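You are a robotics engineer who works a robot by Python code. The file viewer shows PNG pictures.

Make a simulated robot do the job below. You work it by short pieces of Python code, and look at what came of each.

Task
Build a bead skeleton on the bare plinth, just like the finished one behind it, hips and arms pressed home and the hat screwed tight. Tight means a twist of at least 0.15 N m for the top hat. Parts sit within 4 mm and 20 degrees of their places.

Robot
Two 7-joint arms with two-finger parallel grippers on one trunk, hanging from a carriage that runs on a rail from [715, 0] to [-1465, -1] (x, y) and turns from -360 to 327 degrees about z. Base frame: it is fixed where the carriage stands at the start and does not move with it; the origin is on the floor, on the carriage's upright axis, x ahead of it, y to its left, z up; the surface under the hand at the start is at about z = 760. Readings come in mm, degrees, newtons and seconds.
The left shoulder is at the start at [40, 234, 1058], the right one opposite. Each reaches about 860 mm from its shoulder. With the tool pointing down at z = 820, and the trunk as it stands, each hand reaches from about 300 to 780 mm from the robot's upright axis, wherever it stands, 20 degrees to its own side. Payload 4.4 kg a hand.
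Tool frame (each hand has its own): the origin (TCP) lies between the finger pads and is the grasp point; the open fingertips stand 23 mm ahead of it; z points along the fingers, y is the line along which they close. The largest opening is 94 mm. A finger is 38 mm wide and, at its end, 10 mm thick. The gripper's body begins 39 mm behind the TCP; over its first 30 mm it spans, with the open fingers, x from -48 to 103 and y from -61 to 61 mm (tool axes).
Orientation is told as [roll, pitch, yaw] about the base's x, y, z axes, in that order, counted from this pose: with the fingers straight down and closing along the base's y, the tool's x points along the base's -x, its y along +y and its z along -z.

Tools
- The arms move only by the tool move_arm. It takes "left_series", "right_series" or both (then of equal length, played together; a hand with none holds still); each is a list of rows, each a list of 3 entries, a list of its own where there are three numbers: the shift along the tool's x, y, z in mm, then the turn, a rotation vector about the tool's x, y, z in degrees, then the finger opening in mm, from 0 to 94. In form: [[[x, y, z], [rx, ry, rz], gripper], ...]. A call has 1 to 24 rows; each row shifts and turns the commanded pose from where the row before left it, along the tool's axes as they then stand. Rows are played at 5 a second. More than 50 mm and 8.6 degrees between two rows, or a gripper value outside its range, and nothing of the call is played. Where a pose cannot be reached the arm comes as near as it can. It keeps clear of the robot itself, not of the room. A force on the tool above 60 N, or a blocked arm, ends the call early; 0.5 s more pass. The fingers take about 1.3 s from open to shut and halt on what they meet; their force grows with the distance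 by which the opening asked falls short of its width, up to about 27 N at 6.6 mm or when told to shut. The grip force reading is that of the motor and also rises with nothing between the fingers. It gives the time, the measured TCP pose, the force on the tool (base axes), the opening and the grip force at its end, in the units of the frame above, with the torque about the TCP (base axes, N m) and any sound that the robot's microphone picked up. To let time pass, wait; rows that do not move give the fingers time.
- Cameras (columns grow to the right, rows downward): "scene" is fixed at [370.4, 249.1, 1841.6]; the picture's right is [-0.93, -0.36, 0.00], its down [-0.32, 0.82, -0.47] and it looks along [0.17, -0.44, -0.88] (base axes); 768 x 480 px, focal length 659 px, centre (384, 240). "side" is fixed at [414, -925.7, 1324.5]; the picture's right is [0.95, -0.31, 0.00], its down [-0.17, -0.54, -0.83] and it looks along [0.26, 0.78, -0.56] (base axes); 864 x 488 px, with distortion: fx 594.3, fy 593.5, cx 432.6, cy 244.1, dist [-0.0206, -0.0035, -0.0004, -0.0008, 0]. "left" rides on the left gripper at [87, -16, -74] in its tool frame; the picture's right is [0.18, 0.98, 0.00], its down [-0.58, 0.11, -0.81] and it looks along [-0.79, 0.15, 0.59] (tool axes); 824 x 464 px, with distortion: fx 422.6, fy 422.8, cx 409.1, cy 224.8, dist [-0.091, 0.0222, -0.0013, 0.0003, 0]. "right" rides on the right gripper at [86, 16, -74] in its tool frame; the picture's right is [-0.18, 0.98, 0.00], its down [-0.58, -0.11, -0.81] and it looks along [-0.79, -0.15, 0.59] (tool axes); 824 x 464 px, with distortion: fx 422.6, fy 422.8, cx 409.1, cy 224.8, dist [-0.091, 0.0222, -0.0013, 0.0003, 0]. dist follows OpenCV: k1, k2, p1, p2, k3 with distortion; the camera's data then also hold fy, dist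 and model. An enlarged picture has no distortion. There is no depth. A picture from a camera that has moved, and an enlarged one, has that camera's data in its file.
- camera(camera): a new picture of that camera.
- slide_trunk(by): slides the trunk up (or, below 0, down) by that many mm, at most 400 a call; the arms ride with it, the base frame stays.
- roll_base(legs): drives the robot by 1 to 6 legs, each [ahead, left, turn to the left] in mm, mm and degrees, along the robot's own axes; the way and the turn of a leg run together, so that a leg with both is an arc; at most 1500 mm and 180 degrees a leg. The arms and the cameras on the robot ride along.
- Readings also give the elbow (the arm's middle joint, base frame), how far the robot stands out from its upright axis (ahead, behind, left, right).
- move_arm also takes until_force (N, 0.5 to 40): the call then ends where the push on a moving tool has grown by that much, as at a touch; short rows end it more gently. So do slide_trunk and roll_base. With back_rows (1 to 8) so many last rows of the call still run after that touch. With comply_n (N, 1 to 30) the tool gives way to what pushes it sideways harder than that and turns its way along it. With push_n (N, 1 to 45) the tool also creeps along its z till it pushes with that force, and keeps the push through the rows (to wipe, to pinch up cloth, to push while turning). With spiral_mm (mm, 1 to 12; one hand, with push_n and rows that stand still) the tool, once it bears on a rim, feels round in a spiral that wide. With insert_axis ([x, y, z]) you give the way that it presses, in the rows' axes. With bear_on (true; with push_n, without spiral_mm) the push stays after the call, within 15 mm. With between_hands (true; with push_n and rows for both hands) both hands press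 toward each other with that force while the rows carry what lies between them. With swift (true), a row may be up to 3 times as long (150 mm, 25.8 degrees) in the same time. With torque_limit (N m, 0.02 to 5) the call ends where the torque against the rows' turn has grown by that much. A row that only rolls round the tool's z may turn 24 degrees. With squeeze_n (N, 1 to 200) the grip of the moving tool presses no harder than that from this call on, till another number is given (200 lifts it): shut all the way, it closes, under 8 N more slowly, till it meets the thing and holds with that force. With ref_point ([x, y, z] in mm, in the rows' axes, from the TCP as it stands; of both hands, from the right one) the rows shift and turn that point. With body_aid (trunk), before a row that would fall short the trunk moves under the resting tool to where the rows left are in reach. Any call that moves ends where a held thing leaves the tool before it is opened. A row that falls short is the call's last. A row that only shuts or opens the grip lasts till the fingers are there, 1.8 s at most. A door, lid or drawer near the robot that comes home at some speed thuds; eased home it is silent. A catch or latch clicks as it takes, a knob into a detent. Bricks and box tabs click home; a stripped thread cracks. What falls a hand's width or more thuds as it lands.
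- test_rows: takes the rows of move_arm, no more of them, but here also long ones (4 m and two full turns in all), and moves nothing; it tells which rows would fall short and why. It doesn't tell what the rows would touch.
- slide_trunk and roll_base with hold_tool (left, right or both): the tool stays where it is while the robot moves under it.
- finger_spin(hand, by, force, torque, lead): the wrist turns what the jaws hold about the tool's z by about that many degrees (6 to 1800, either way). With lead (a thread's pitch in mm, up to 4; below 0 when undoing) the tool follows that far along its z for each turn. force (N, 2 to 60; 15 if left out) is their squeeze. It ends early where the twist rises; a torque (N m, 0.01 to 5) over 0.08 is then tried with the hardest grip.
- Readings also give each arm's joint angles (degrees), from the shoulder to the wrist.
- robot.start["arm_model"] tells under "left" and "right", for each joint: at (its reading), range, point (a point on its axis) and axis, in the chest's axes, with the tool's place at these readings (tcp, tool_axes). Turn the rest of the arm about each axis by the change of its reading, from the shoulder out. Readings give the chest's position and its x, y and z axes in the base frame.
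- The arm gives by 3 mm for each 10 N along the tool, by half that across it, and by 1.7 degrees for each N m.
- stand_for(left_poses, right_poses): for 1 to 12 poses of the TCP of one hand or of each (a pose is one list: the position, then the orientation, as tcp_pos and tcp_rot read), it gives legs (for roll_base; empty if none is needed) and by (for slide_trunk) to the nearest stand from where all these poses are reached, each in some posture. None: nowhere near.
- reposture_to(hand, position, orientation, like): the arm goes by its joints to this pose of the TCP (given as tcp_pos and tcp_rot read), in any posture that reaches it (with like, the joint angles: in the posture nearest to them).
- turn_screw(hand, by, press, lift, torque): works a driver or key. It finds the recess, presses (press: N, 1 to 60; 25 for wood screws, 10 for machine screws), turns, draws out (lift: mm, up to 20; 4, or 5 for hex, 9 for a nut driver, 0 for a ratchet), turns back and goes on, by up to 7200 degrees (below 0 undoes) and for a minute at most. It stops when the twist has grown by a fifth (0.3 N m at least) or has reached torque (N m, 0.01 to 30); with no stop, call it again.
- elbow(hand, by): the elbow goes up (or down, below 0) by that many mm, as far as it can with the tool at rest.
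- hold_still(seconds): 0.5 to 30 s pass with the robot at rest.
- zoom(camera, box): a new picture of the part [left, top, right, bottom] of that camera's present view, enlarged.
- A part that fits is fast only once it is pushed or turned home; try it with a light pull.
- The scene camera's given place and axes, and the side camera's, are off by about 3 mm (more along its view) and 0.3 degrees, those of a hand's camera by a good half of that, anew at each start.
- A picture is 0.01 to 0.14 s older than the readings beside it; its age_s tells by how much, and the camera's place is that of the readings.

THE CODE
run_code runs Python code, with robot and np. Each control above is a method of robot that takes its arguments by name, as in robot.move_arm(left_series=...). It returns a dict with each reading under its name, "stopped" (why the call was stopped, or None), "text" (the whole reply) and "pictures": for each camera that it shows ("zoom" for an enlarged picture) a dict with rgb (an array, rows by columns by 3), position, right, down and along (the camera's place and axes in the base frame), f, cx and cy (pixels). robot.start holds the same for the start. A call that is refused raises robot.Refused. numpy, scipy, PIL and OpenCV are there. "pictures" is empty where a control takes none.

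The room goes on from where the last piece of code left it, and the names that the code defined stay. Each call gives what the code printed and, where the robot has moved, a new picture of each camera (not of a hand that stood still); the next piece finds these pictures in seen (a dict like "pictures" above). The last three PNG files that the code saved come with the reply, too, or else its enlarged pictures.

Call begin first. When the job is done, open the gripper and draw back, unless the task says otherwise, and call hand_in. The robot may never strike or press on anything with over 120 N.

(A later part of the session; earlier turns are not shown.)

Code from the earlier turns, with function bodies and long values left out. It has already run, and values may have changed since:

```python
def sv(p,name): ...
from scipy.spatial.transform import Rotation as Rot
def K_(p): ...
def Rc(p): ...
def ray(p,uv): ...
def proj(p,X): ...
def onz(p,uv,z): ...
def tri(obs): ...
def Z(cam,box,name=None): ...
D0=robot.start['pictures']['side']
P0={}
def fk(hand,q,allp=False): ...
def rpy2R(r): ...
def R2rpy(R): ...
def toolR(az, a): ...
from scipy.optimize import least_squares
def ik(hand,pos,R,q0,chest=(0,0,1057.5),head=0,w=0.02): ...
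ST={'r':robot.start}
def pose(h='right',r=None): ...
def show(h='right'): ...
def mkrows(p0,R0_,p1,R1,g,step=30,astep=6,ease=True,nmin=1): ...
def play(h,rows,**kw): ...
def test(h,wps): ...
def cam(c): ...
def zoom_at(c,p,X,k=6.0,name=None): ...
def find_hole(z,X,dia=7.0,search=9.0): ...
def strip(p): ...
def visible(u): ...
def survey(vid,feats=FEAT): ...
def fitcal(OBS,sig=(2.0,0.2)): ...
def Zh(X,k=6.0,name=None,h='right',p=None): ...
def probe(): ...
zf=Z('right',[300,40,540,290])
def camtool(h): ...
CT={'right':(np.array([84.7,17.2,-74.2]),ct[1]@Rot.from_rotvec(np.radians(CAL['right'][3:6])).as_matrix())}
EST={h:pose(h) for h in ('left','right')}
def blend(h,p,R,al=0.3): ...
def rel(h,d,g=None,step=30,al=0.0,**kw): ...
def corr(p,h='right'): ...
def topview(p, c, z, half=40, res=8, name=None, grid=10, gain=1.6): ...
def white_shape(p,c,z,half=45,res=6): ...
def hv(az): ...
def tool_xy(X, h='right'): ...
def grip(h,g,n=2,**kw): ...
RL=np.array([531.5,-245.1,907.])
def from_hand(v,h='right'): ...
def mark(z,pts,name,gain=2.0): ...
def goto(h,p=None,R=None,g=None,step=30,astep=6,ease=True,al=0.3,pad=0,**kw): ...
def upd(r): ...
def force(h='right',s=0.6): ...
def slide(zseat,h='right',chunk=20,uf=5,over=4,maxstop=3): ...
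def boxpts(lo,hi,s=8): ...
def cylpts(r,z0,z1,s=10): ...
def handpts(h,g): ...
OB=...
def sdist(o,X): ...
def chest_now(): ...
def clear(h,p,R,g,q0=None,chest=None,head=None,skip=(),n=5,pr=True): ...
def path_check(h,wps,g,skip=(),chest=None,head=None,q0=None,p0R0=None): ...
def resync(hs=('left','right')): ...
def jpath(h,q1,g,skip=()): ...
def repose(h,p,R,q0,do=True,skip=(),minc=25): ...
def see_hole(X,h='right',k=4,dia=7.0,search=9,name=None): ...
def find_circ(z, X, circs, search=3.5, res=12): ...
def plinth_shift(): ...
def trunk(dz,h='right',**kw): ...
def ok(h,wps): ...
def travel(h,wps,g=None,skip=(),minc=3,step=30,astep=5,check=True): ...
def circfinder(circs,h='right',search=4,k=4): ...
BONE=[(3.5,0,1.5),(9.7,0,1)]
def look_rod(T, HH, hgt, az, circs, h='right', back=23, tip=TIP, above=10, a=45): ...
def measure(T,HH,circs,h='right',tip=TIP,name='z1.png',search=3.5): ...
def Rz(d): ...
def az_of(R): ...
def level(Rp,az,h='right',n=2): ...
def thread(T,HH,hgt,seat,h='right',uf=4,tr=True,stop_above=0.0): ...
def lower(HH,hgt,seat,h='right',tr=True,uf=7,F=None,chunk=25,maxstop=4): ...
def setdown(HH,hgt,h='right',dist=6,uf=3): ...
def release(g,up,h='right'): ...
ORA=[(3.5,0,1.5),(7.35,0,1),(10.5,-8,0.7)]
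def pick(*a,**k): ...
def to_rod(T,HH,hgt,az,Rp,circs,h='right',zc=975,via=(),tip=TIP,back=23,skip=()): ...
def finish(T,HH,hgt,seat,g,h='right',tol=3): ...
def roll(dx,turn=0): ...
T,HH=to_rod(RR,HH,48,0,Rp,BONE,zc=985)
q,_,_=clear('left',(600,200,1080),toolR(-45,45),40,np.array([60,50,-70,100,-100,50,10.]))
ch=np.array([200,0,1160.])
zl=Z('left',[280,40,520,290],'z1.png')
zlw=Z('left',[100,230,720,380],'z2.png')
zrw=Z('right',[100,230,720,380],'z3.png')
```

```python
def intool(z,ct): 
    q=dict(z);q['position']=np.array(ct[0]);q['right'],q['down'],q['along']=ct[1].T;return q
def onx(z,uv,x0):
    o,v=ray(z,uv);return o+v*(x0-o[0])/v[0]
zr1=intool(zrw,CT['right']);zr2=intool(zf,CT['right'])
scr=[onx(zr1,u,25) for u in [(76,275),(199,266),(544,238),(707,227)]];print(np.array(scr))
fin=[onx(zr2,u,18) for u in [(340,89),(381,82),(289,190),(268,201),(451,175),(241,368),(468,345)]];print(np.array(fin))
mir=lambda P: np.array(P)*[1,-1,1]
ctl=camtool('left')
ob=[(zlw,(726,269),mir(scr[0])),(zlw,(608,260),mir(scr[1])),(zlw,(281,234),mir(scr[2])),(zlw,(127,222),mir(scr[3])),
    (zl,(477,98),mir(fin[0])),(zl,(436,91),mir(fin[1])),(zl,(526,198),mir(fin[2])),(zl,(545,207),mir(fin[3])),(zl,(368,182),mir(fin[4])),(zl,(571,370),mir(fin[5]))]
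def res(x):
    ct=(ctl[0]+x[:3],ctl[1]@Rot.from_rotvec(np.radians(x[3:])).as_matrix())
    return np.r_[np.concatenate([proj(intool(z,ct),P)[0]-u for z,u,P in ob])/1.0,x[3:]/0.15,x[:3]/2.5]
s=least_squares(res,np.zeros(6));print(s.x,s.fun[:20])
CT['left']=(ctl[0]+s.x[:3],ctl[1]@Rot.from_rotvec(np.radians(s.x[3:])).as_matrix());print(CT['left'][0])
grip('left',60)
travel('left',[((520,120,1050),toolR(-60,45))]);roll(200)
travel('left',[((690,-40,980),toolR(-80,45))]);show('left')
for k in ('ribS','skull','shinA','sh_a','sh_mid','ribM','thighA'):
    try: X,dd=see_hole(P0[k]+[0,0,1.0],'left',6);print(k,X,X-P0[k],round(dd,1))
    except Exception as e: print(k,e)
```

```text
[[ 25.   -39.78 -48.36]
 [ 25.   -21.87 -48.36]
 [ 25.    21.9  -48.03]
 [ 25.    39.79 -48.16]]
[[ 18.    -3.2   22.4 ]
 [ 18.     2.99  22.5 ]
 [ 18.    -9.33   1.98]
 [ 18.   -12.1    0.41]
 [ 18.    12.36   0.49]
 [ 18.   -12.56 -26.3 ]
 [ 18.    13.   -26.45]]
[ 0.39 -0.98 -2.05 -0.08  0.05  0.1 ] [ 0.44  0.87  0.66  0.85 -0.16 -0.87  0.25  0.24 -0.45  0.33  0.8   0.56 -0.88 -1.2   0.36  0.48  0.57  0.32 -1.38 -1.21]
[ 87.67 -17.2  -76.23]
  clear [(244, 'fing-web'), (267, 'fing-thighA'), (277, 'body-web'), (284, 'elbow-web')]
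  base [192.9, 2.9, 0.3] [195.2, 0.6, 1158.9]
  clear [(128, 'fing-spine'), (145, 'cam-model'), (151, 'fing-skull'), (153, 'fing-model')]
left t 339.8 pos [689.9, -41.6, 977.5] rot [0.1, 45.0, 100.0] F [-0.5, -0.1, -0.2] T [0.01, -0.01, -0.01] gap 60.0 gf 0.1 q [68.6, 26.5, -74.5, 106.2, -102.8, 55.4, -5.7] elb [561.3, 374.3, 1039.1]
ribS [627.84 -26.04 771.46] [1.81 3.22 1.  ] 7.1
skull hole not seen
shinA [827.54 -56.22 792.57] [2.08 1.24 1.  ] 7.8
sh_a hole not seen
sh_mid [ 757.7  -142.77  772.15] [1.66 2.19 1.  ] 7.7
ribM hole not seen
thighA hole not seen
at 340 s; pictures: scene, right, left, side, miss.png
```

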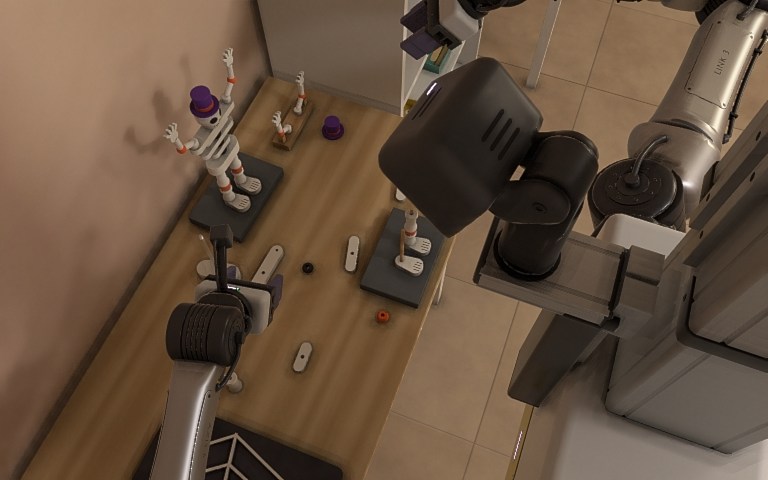

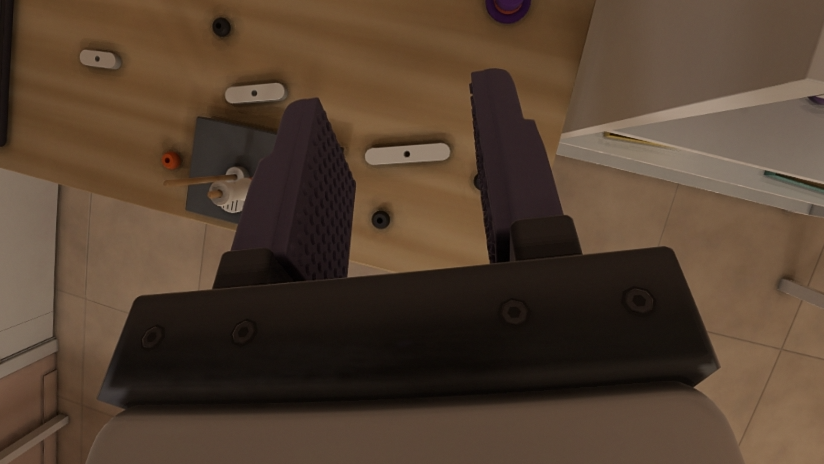

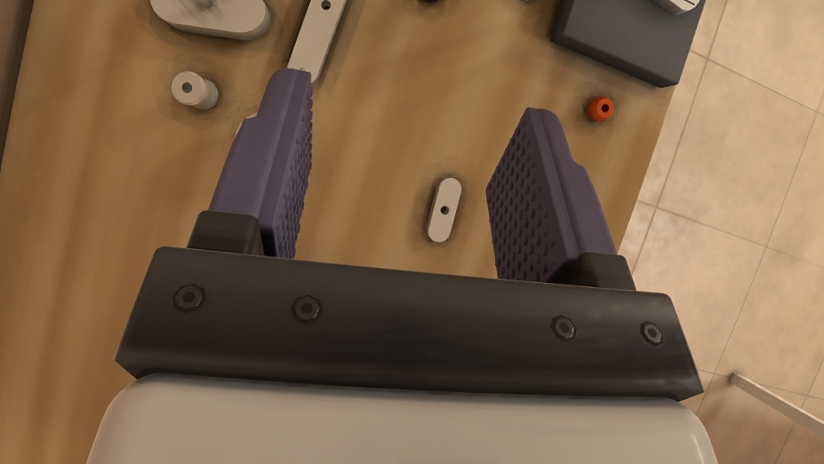

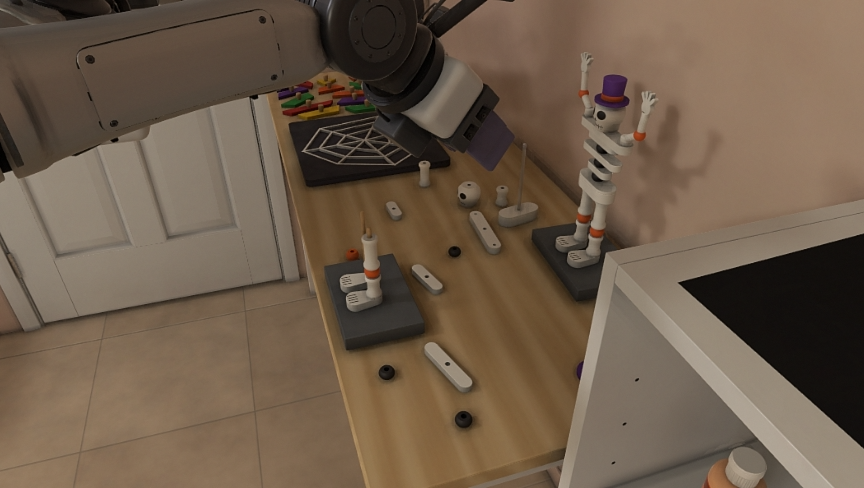

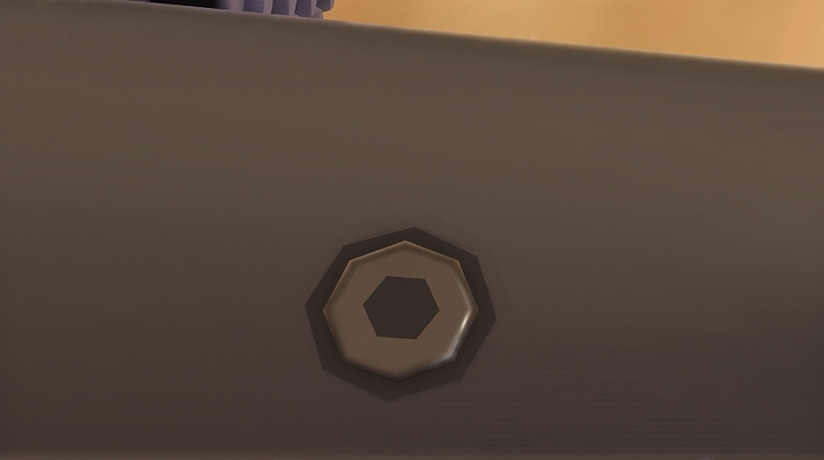

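```python
sA_=np.array([827,-57.,794])
for az in (-85,-95,-100):
    t=sA_-hv(az)*5;print(az,test('left',[((t[0],t[1],975),toolR(az,45)),((t[0],t[1],789),toolR(az,45))]));clear('left',(t[0],t[1],790.5),toolR(az,45),31,skip=('shinA',))
t=sA_-hv(-95)*5
travel('left',[((t[0],t[1]+10,975),toolR(-95,45)),((t[0],t[1],885),toolR(-95,45))],g=50);show('left')
z=Zh(sA_,1.6,None,'left');X,sc=find_circ(z,sA_,BONE,5);print(X,sc)
mark(z,[(X,7,(0,255,0)),(X,19.4,(255,0,0))],'z1.png',1.2)
```

```text
-85 every row is in reach
  q [ 57.   7. -67.  51. -88.  54. -60.] err 0.0 elb [555. 249. 966.] [(6, 'body', 'skull'), (8, 'fing', 'skull'), (13, 'fing', 'hips'), (22, 'cam', 'spine'), (33, 'body', 'table')]
-95 every row is in reach
  q [ 58.   2. -64.  41. -85.  63. -75.] err 0.0 elb [561. 222. 976.] [(11, 'fing', 'skull'), (13, 'fing', 'hips'), (14, 'body', 'skull'), (21, 'cam', 'spine'), (32, 'fing', 'sh')]
-100 every row is in reach
  q [ 60.  -0. -62.  35. -84.  68. -82.] err 0.1 elb [564. 204. 984.] [(11, 'fing', 'hips'), (12, 'fing', 'skull'), (18, 'body', 'skull'), (20, 'cam', 'spine'), (31, 'fing', 'spine')]
  clear [(35, 'fing-spine'), (56, 'fing-skull'), (56, 'wrist-wall'), (61, 'fing-shinA')]
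left t 342.8 pos [828.5, -49.2, 883.8] rot [-0.4, 45.0, 85.1] F [-0.6, 0.5, 0.6] T [-0.01, -0.02, -0.03] gap 49.9 gf 0.0 q [66.0, 9.0, -70.1, 56.2, -80.0, 63.2, -61.6] elb [578.4, 269.5, 1017.7]
[826.5  -58.25 794.  ] 8.00096321105957
at 343 s; pictures: scene, left, side, z1.png
```

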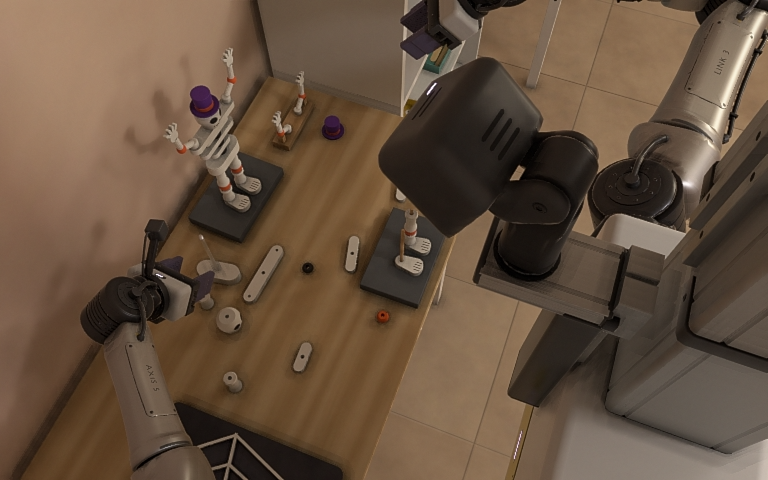

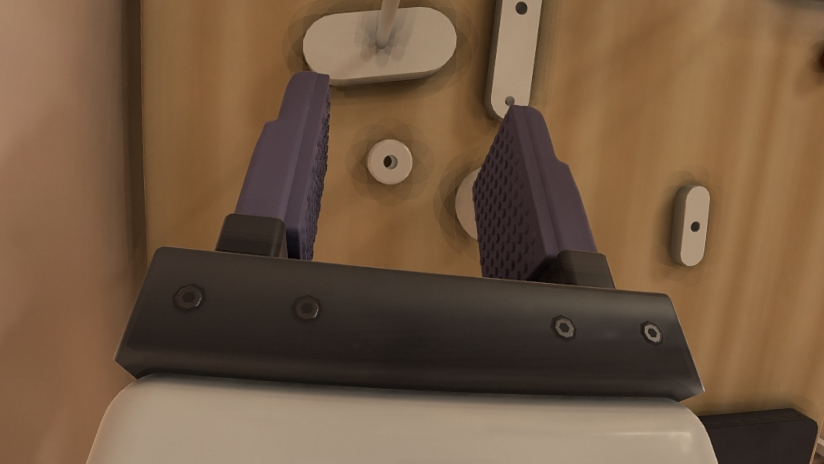

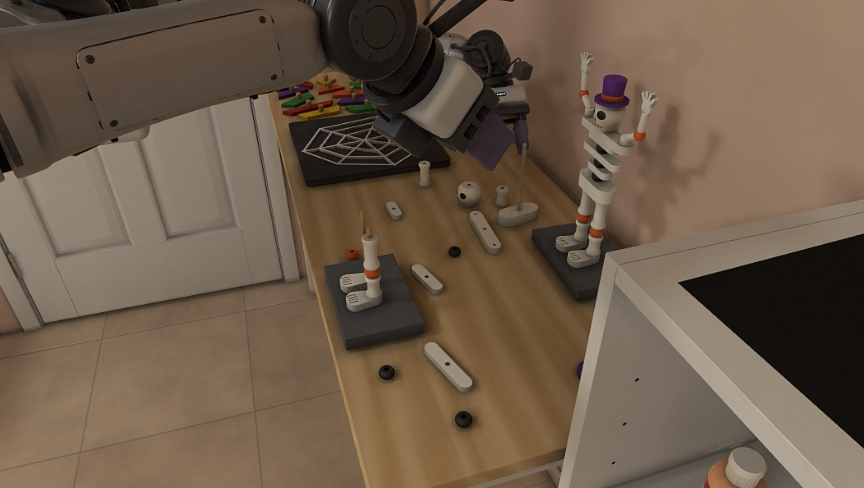

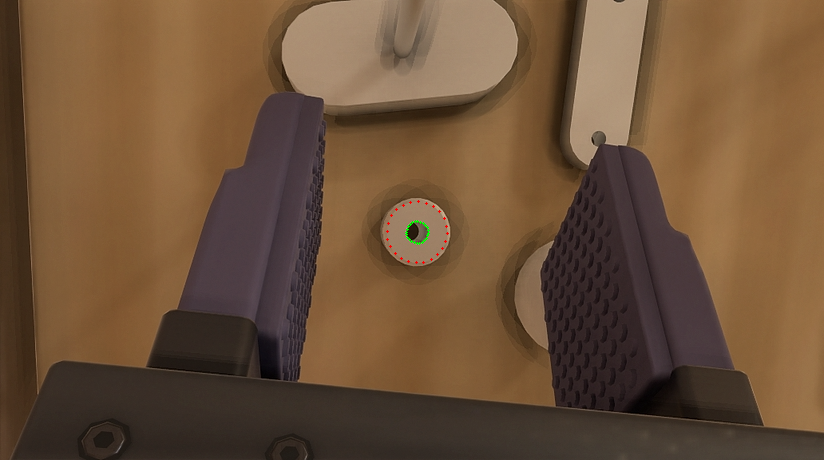

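```python
L='left'
HH,Rp=pick(X,-95,5,31,790.5,h=L,pre=42,finder=circfinder(BONE,L));del OB['shinA']
P=EST[L][0]
T,HH=to_rod(RL,HH,34,-90,Rp,BONE,h=L,zc=985,via=[((720,-90,985),Rz(-90-az_of(Rp))@Rp)])
```

```text
seen [827.   -56.17 794.  ] [  2.67   0.17 -38.78]
STOPPED: stopped in row 7 (left hand): the force on the tool changed by as much as was asked; the comman
  touch at 790.1 expected 789.5
  before grip [ 5.53 -0.3   3.32]
left t 353.3 pos [827.2, -51.7, 791.4] rot [-0.2, 44.6, 85.0] F [-0.7, -0.2, -0.5] T [-0.01, -0.02, 0.04] gap 18.4 gf 27.1 q [60.4, 2.9, -69.8, 41.1, -79.0, 60.6, -75.1] elb [565.1, 226.0, 987.7]
  gripped [5.23 0.26 3.32]
left t 354.8 pos [827.5, -52.6, 821.0] rot [-0.2, 44.6, 85.1] F [0.0, 0.8, 0.0] T [-0.03, 0.03, -0.04] gap 18.4 gf 27.1 q [62.0, 5.4, -70.4, 47.3, -79.7, 61.1, -69.8] elb [570.3, 243.2, 990.8]
  clear [(33, 'fing-spine'), (34, 'fing-skull'), (49, 'fing-skel'), (51, 'fing-hips')]
  tilt left [0.   0.   0.36]
left t 362.4 pos [531.3, -216.6, 948.6] rot [-0.2, 44.6, 89.5] F [1.0, 0.1, 0.2] T [0.02, 0.02, 0.02] gap 18.4 gf 27.3 q [66.6, 1.7, -85.1, 108.5, -122.3, 57.5, 15.4] elb [580.6, 217.5, 1016.1]
  hole [5.31 0.26 3.32] 3.9 tip [ 531.17 -243.35  907.  ] 8.9
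at 362 s; pictures: scene, left, side, z1.png
```

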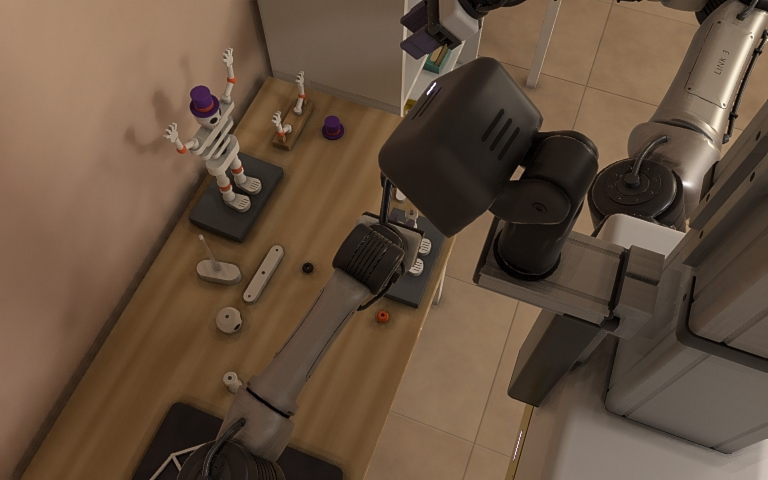

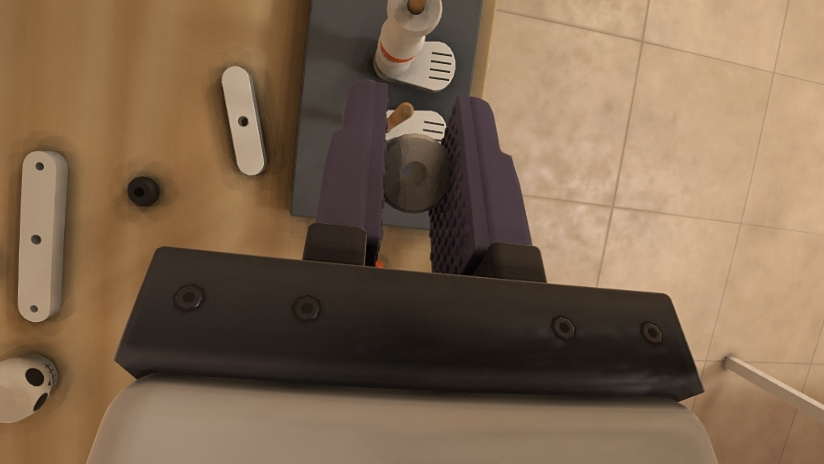

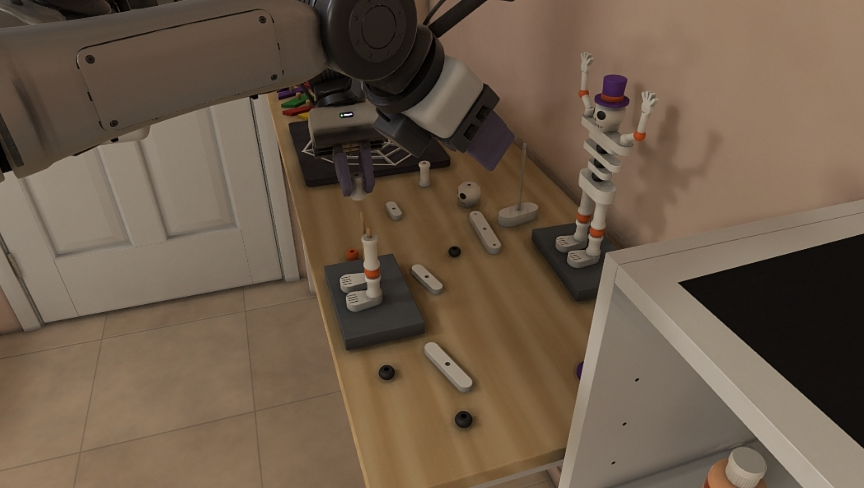

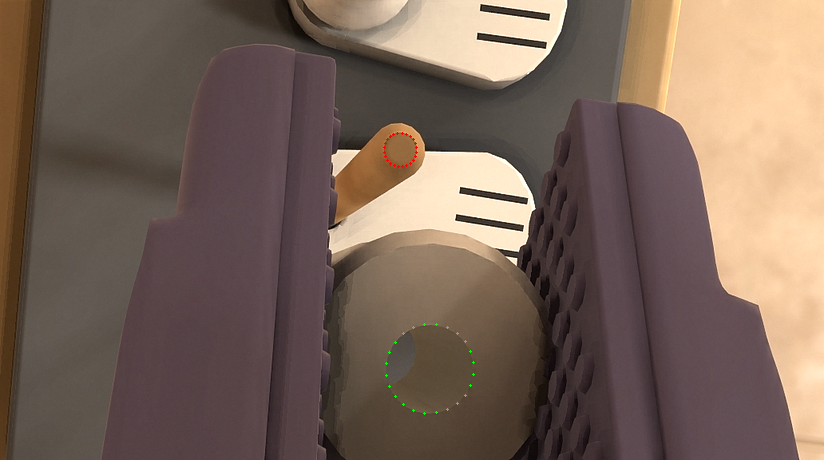

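```python
zb=finish(T,HH,34,796,27,L)
release(27,1160-ST['r']['chest position'][2],L);rel(L,(0,0,975-EST[L][0][2]),step=15)
oA=np.array([528,-144.,776])
for az in (-90,-60,-30):
    t=oA-hv(az)*3.5;print(az,test(L,[((t[0],t[1],975),toolR(az,45)),((t[0],t[1],789),toolR(az,45))]));clear(L,(t[0],t[1],790.5),toolR(az,45),31,skip=('orangeA',))
t=oA-hv(-90)*3.5
travel(L,[((t[0],t[1],975),toolR(-90,45)),((t[0],t[1],880),toolR(-90,45))],g=50);show(L)
z=Zh(oA,4,None,L);X,sc=find_circ(z,oA,ORA,5);print(X,sc)
mark(z,[(X,7,(0,255,0)),(X-[0,0,8],21,(255,0,0))],'z1.png',1.2)
```

```text
bottom 898.0 [ 0.16  0.08 -0.4 ]
  bottom 873.0 [ 532.  -238.8  905.2] [ 2.47  0.25 -0.93]
  bottom 848.0 [ 531.5 -240.3  879.1] [-0.19 -0.01  0.09]
  bottom 823.0 [ 531.2 -237.1  853.7] [ 0.2  -0.05 -0.08]
  bottom 798.0 [ 530.9 -238.3  830.4] [0.1  0.38 0.08]
STOPPED: stopped in row 4 (left hand): the force on the tool changed by as much as was asked; the comman
  set down, bottom at 796.7 True
left t 387.3 pos [530.8, -237.8, 927.1] rot [-0.2, 44.6, 89.5] F [-0.1, -0.8, 0.6] T [0.01, -0.03, 0.03] gap 27.3 gf 0.0 q [65.2, -1.1, -87.1, 104.2, -124.0, 55.4, 14.7] elb [573.9, 196.5, 1003.5]
-90 every row is in reach
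  q [  53.   15.  -95.  107. -133.   43.    7.] err 0.0 elb [529. 299. 938.] [(13, 'fing', 'plinth'), (33, 'body', 'table'), (51, 'cam', 'skel'), (56, 'body', 'ribS'), (60, 'fing', 'feet')]
-60 left hand would fall short: row 2 (row 2: joint 5 at its end (1 is at the shoulder); short by 17.0 mm and 0.0 degrees; another posture of the arm reaches the last pose; with body_aid the robot looks for a place from which the rows are in reach)
  q [  47.   12.  -94.  112. -164.   60.   47.] err 3.2 elb [506. 283. 906.] [(5, 'fing', 'plinth'), (33, 'body', 'table'), (50, 'elbow', 'web'), (51, 'fing', 'feet'), (54, 'body', 'plinth')]
-30 every row is in reach
  q [  73.   -6. -123.  111. -164.   80.  110.] err 0.1 elb [ 583.  170. 1037.] [(5, 'fing', 'plinth'), (31, 'body', 'plinth'), (33, 'body', 'table'), (51, 'fing', 'feet'), (55, 'fing', 'skel')]
  clear [(43, 'fing-skel'), (73, 'fing-orangeA'), (78, 'fing-plinth'), (99, 'fing-feet')]
left t 391.5 pos [528.2, -139.8, 879.8] rot [0.4, 45.0, 90.5] F [0.0, 0.8, 0.1] T [0.03, 0.02, 0.01] gap 50.1 gf 0.0 q [59.7, 14.6, -89.1, 116.1, -127.8, 52.3, 12.2] elb [555.0, 300.3, 970.4]
[ 530.   -144.42  776.  ] 6.688221454620361
at 392 s; pictures: scene, left, side, z1.png
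```

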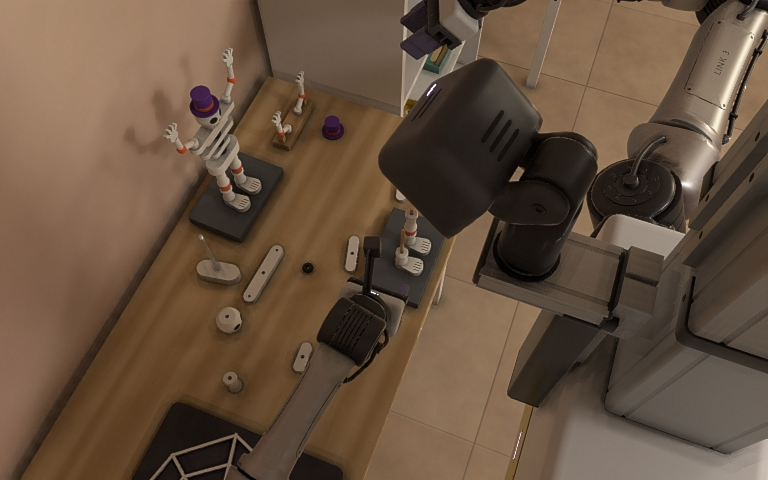

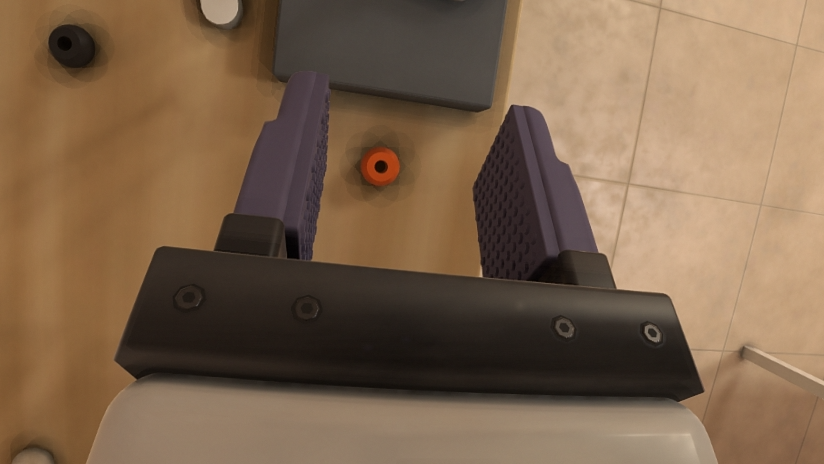

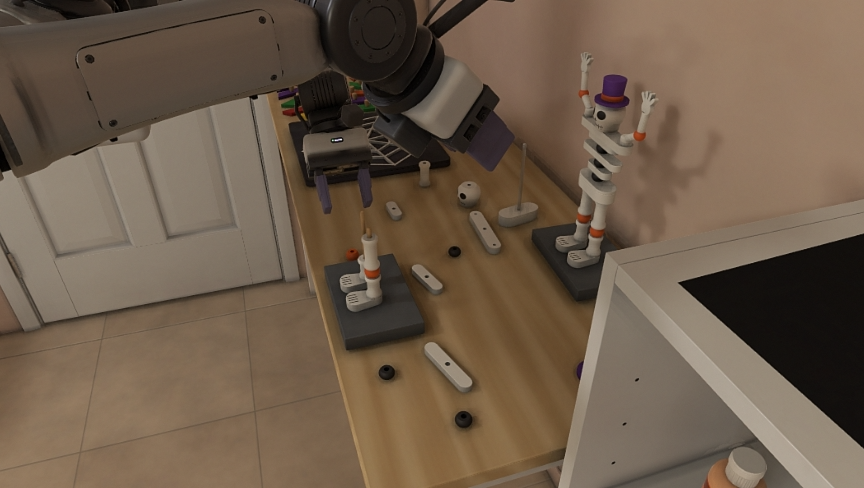

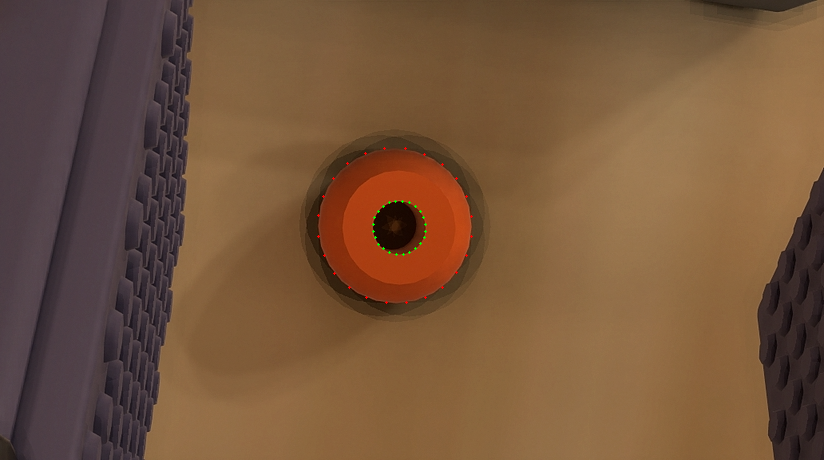

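```python
HH,Rp=pick(X,-90,3.5,32,790.5,h=L,pre=25,finder=circfinder(ORA,L));del OB['orangeA']
T,HH=to_rod(RL+[0,1,0],HH,16,-90,Rp,ORA,h=L)
```

```text
seen [ 528.33 -143.83  776.  ] [  2.88  -1.56 -39.72]
STOPPED: stopped in row 9 (left hand): the force on the tool changed by as much as was asked; the comman
  touch at 790.3 expected 789.5
  before grip [  3.49   0.5  -14.74]
left t 401.6 pos [528.0, -140.1, 790.6] rot [-0.5, 45.0, 89.4] F [0.6, 0.0, 1.2] T [0.02, 0.03, -0.03] gap 18.7 gf 26.7 q [52.7, 14.7, -93.9, 107.2, -132.7, 43.6, 5.6] elb [526.4, 302.5, 934.9]
  gripped [  3.49   0.5  -14.74]
left t 403.1 pos [527.2, -140.9, 821.2] rot [-0.5, 45.1, 89.4] F [-0.2, -0.3, 0.4] T [0.02, 0.01, -0.03] gap 18.7 gf 27.1 q [54.5, 14.7, -92.1, 110.5, -131.6, 46.8, 7.3] elb [532.1, 303.0, 941.0]
  clear [(40, 'fing-skel'), (49, 'fing-plinth'), (74, 'fing-feet'), (80, 'cam-skel')]
  tilt left [-0.   -0.07 -0.18]
left t 407.6 pos [529.6, -218.2, 947.6] rot [-0.4, 45.0, 89.9] F [0.9, 0.4, -0.4] T [0.0, -0.04, -0.01] gap 18.7 gf 27.2 q [66.0, 1.7, -84.5, 109.0, -123.3, 58.1, 16.0] elb [582.7, 216.7, 1006.5]
  hole [  3.49   0.5  -14.74] 4.0 tip [ 531.33 -244.1   907.  ] 7.7
at 408 s; pictures: scene, left, side, z1.png
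```

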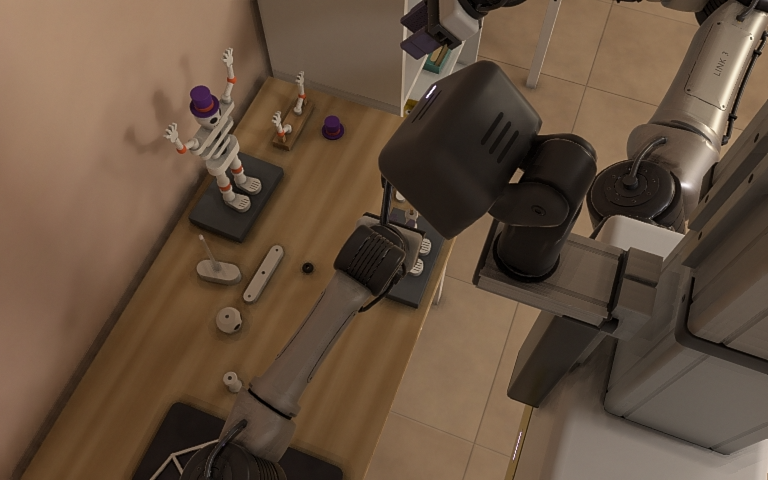

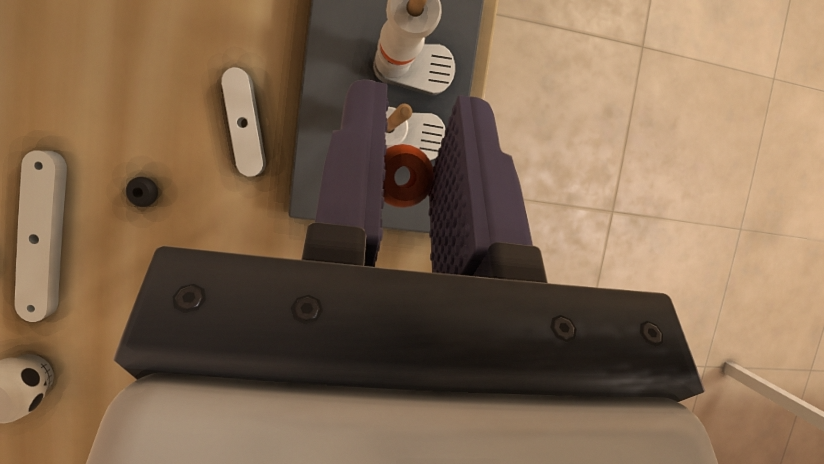

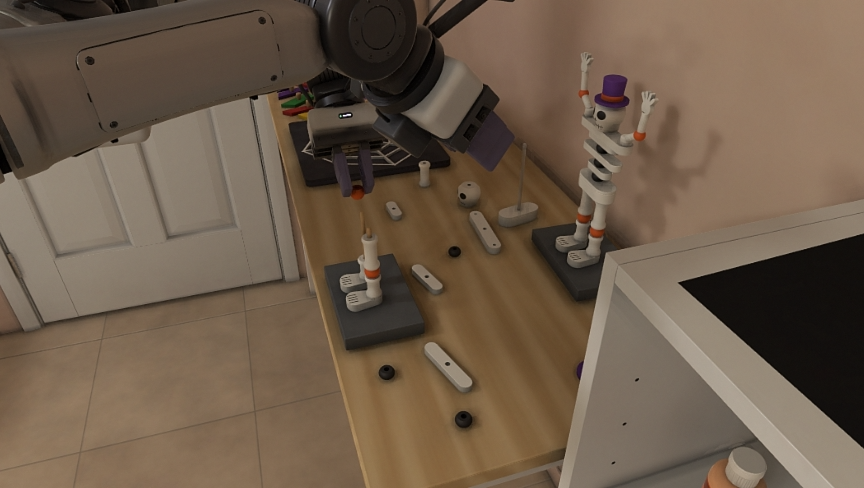

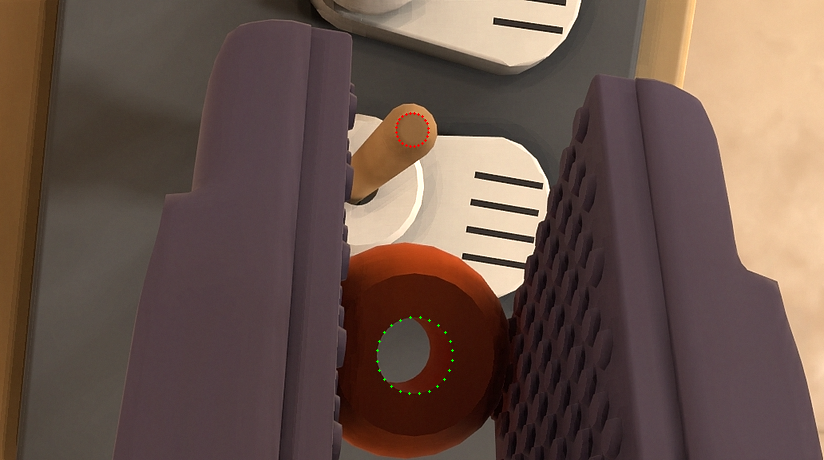

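```python
zb=finish(T,HH,16,830.5,27,L)
release(27,1160-ST['r']['chest position'][2],L);rel(L,(0,0,975-EST[L][0][2]),step=15)
tA=np.array([712,56.,808])
t=tA-hv(-70)*5
ok(L,[((t[0],t[1],975),toolR(-70,45)),((t[0],t[1],789),toolR(-70,45))])
travel(L,[((t[0],t[1],975),toolR(-70,45)),((t[0],t[1],890),toolR(-70,45))],g=50);show(L)
clear(L,(t[0],t[1],790.5),toolR(-70,45),31,skip=('thighA',))
z=Zh(tA,4,None,L);X,sc=find_circ(z,tA,BONE,5);print(X,sc)
mark(z,[(X,7,(0,255,0)),(X,19.4,(255,0,0))],'z1.png',1.2)
```

```text
bottom 898.0 [ 1.34 -0.22  0.02]
  bottom 873.0 [ 531.9 -240.8  903.9] [ 0.3   0.02 -0.09]
  bottom 848.0 [ 531.4 -241.2  879.8] [0.19 0.05 0.15]
  bottom 832.0 [ 531.9 -240.3  863.2] [-0.16 -0.58  0.01]
STOPPED: stopped in row 5 (left hand): the force on the tool changed by as much as was asked; the comman
  set down, bottom at 830.6 True
left t 428.9 pos [531.5, -240.4, 927.1] rot [-0.3, 45.0, 89.7] F [-1.3, -0.8, 0.9] T [-0.01, 0.0, 0.02] gap 26.2 gf 0.2 q [64.8, -1.4, -86.8, 103.8, -124.6, 55.4, 14.7] elb [569.9, 194.3, 1001.0]
  clear [(39, 'fing-skel'), (52, 'fing-thighA'), (94, 'fing-web'), (96, 'body-skel')]
left t 434.6 pos [709.8, 60.5, 889.7] rot [-0.1, 45.0, 110.0] F [0.0, 0.3, 0.1] T [0.0, 0.01, 0.02] gap 49.6 gf 0.0 q [60.8, 39.4, -77.8, 106.8, -108.3, 44.9, -7.2] elb [506.2, 449.2, 1017.5]
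  q [  53.   37.  -81.   97. -110.   36.  -15.] err 0.0 elb [493. 433. 976.] [(17, 'body', 'web'), (22, 'fing', 'web'), (33, 'body', 'table'), (62, 'fing', 'skull'), (63, 'fing', 'ribS')]
[713.17  58.42 808.  ] 9.169754981994629
at 435 s; pictures: scene, left, side, z1.png
```

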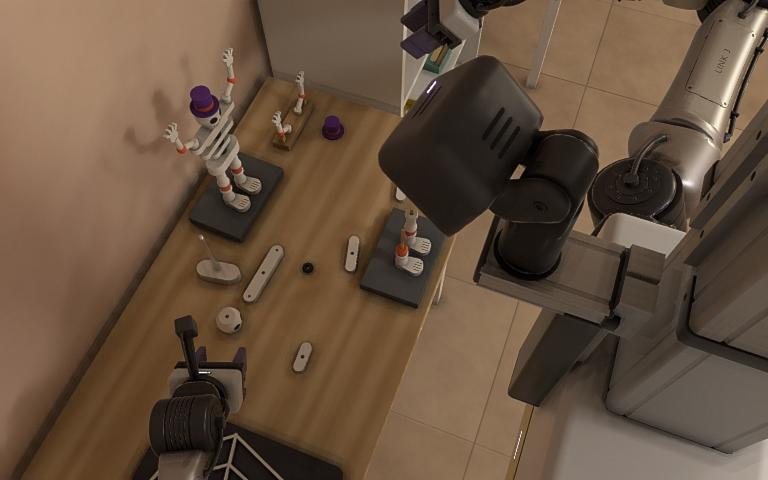

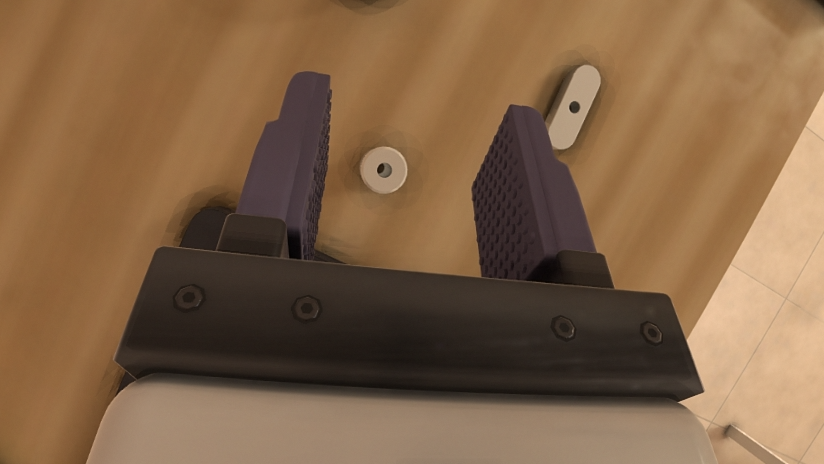

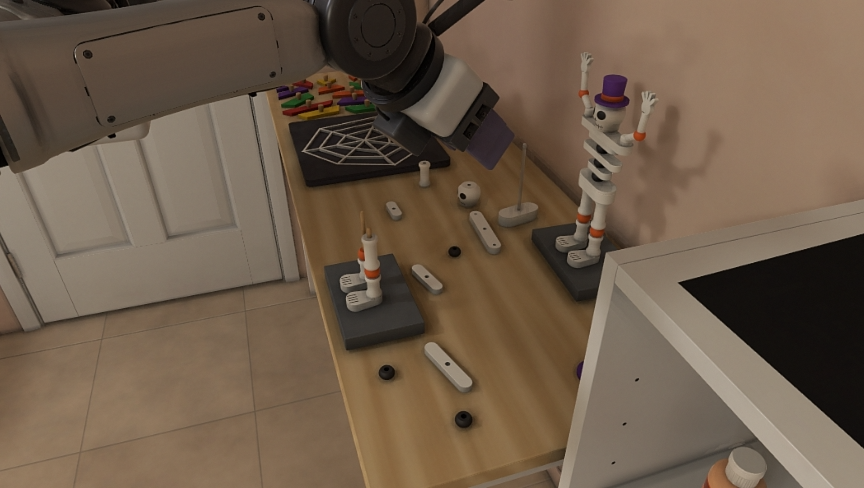

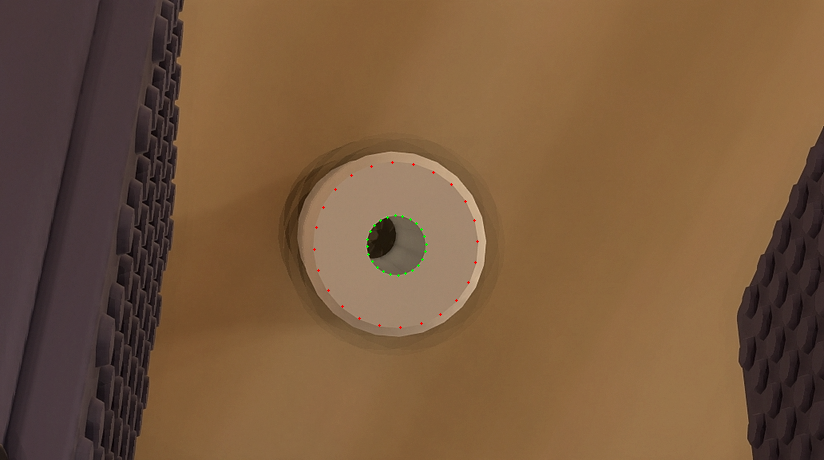

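```python
HH,Rp=pick(X,-70,5,32,790.5,h=L,pre=55,finder=circfinder(BONE,L));del OB['thighA']
T,HH=to_rod(RL+[0,1,0],HH,48,-90,Rp,BONE,h=L)
```

```text
seen [713.    58.25 808.  ] [  5.04  -0.08 -37.38]
STOPPED: stopped in row 7 (left hand): the force on the tool changed by as much as was asked; the comman
  touch at 790.7 expected 789.5
  before grip [ 6.15 -1.22 17.14]
left t 445.1 pos [709.4, 62.5, 790.1] rot [-0.1, 45.0, 110.0] F [-1.6, -0.4, -0.9] T [-0.01, 0.01, 0.02] gap 19.7 gf 26.7 q [52.5, 36.6, -80.2, 97.2, -110.1, 36.8, -15.8] elb [489.2, 433.0, 972.5]
  gripped [ 6.13  0.19 17.14]
left t 446.5 pos [709.8, 63.5, 821.1] rot [-0.2, 45.0, 110.0] F [0.0, 0.3, 0.1] T [-0.03, -0.01, -0.01] gap 19.7 gf 26.7 q [54.5, 37.7, -78.9, 100.7, -110.2, 39.7, -13.0] elb [493.1, 441.0, 982.3]
  clear [(41, 'fing-skel'), (61, 'fing-web'), (70, 'body-web'), (76, 'fing-skull')]
  tilt left [-0.2   0.28  0.05]
left t 453.6 pos [531.8, -213.4, 948.0] rot [-0.5, 44.8, 89.6] F [-0.1, -0.1, -1.0] T [0.01, -0.03, -0.02] gap 19.7 gf 27.2 q [65.3, 2.2, -84.4, 109.1, -123.3, 58.3, 14.9] elb [577.1, 222.0, 1009.0]
  hole [ 6.22  0.02 17.14] 6.6 tip [ 531.25 -244.77  907.  ] 8.0
at 454 s; pictures: scene, left, side, z1.png
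```

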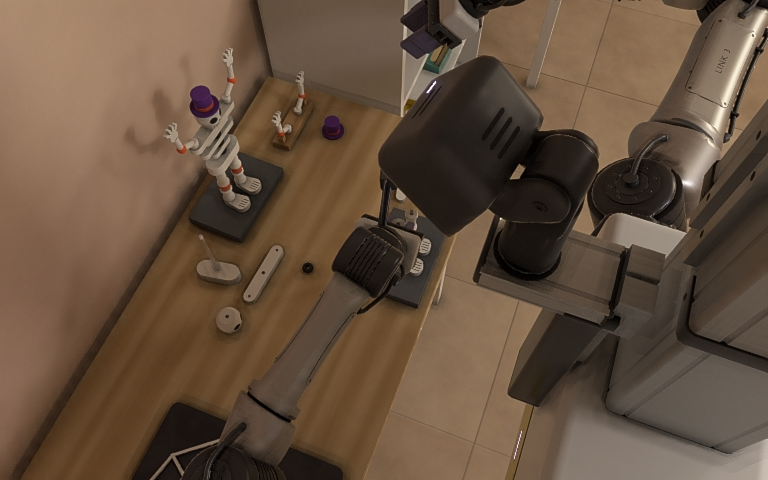

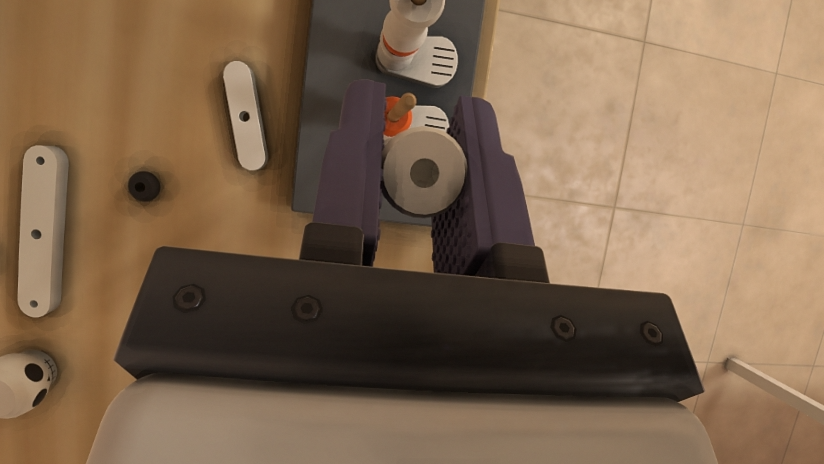

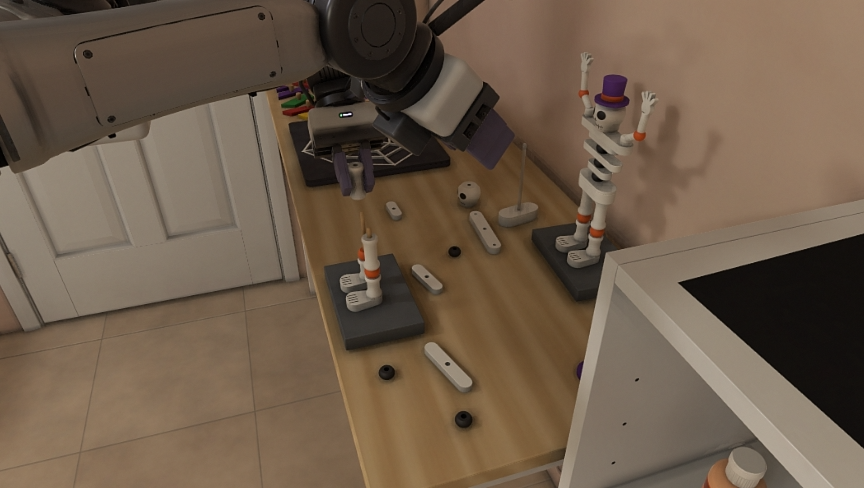

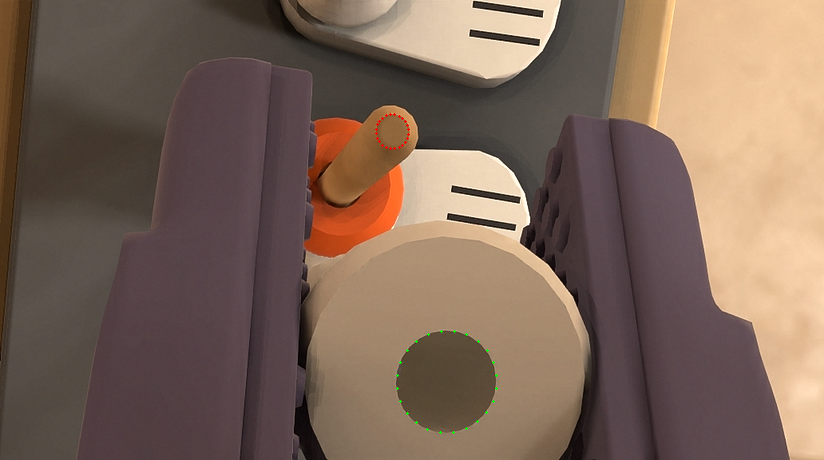

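```python
zb=finish(T,HH,48,845.5,27,L)
release(27,1160-ST['r']['chest position'][2],L);rel(L,(0,0,990-EST[L][0][2]),step=15)
zoom_at('side',D0,[525,-266,850],4,'z2.png')
travel(L,[((700,-100,1000),toolR(-40,45)),((770,-110,965),toolR(0,45))],g=80);show(L)
hp=np.array([832,-116.,781])
z=Zh(hp,2.5,None,L);topview(z,hp,781,55,7,'z1.png',gain=1.1)
```

```text
bottom 898.0 [0.16 0.16 0.29]
  bottom 873.0 [ 531.3 -238.7  905.3] [ 0.16 -0.1   0.09]
  bottom 848.0 [ 532.2 -238.2  880.3] [-0.07 -0.16 -0.1 ]
STOPPED: stopped in row 3 (left hand): the force on the tool changed by as much as was asked; the comman
  set down, bottom at 849.1 True
Traceback (most recent call last):
  File "code62", line 2, in <module>
    zb=finish(T,HH,48,845.5,27,L)
  File "code49", line 6, in finish
    if not st or abs(zb-seat)>tol: raise RuntimeError('seat not as expected')
                                   ^^^^^^^^^^^^^^^^^^^^^^^^^^^^^^^^^^^^^^^^^^
RuntimeError: seat not as expected
at 466 s; pictures: scene, right, left, side
```

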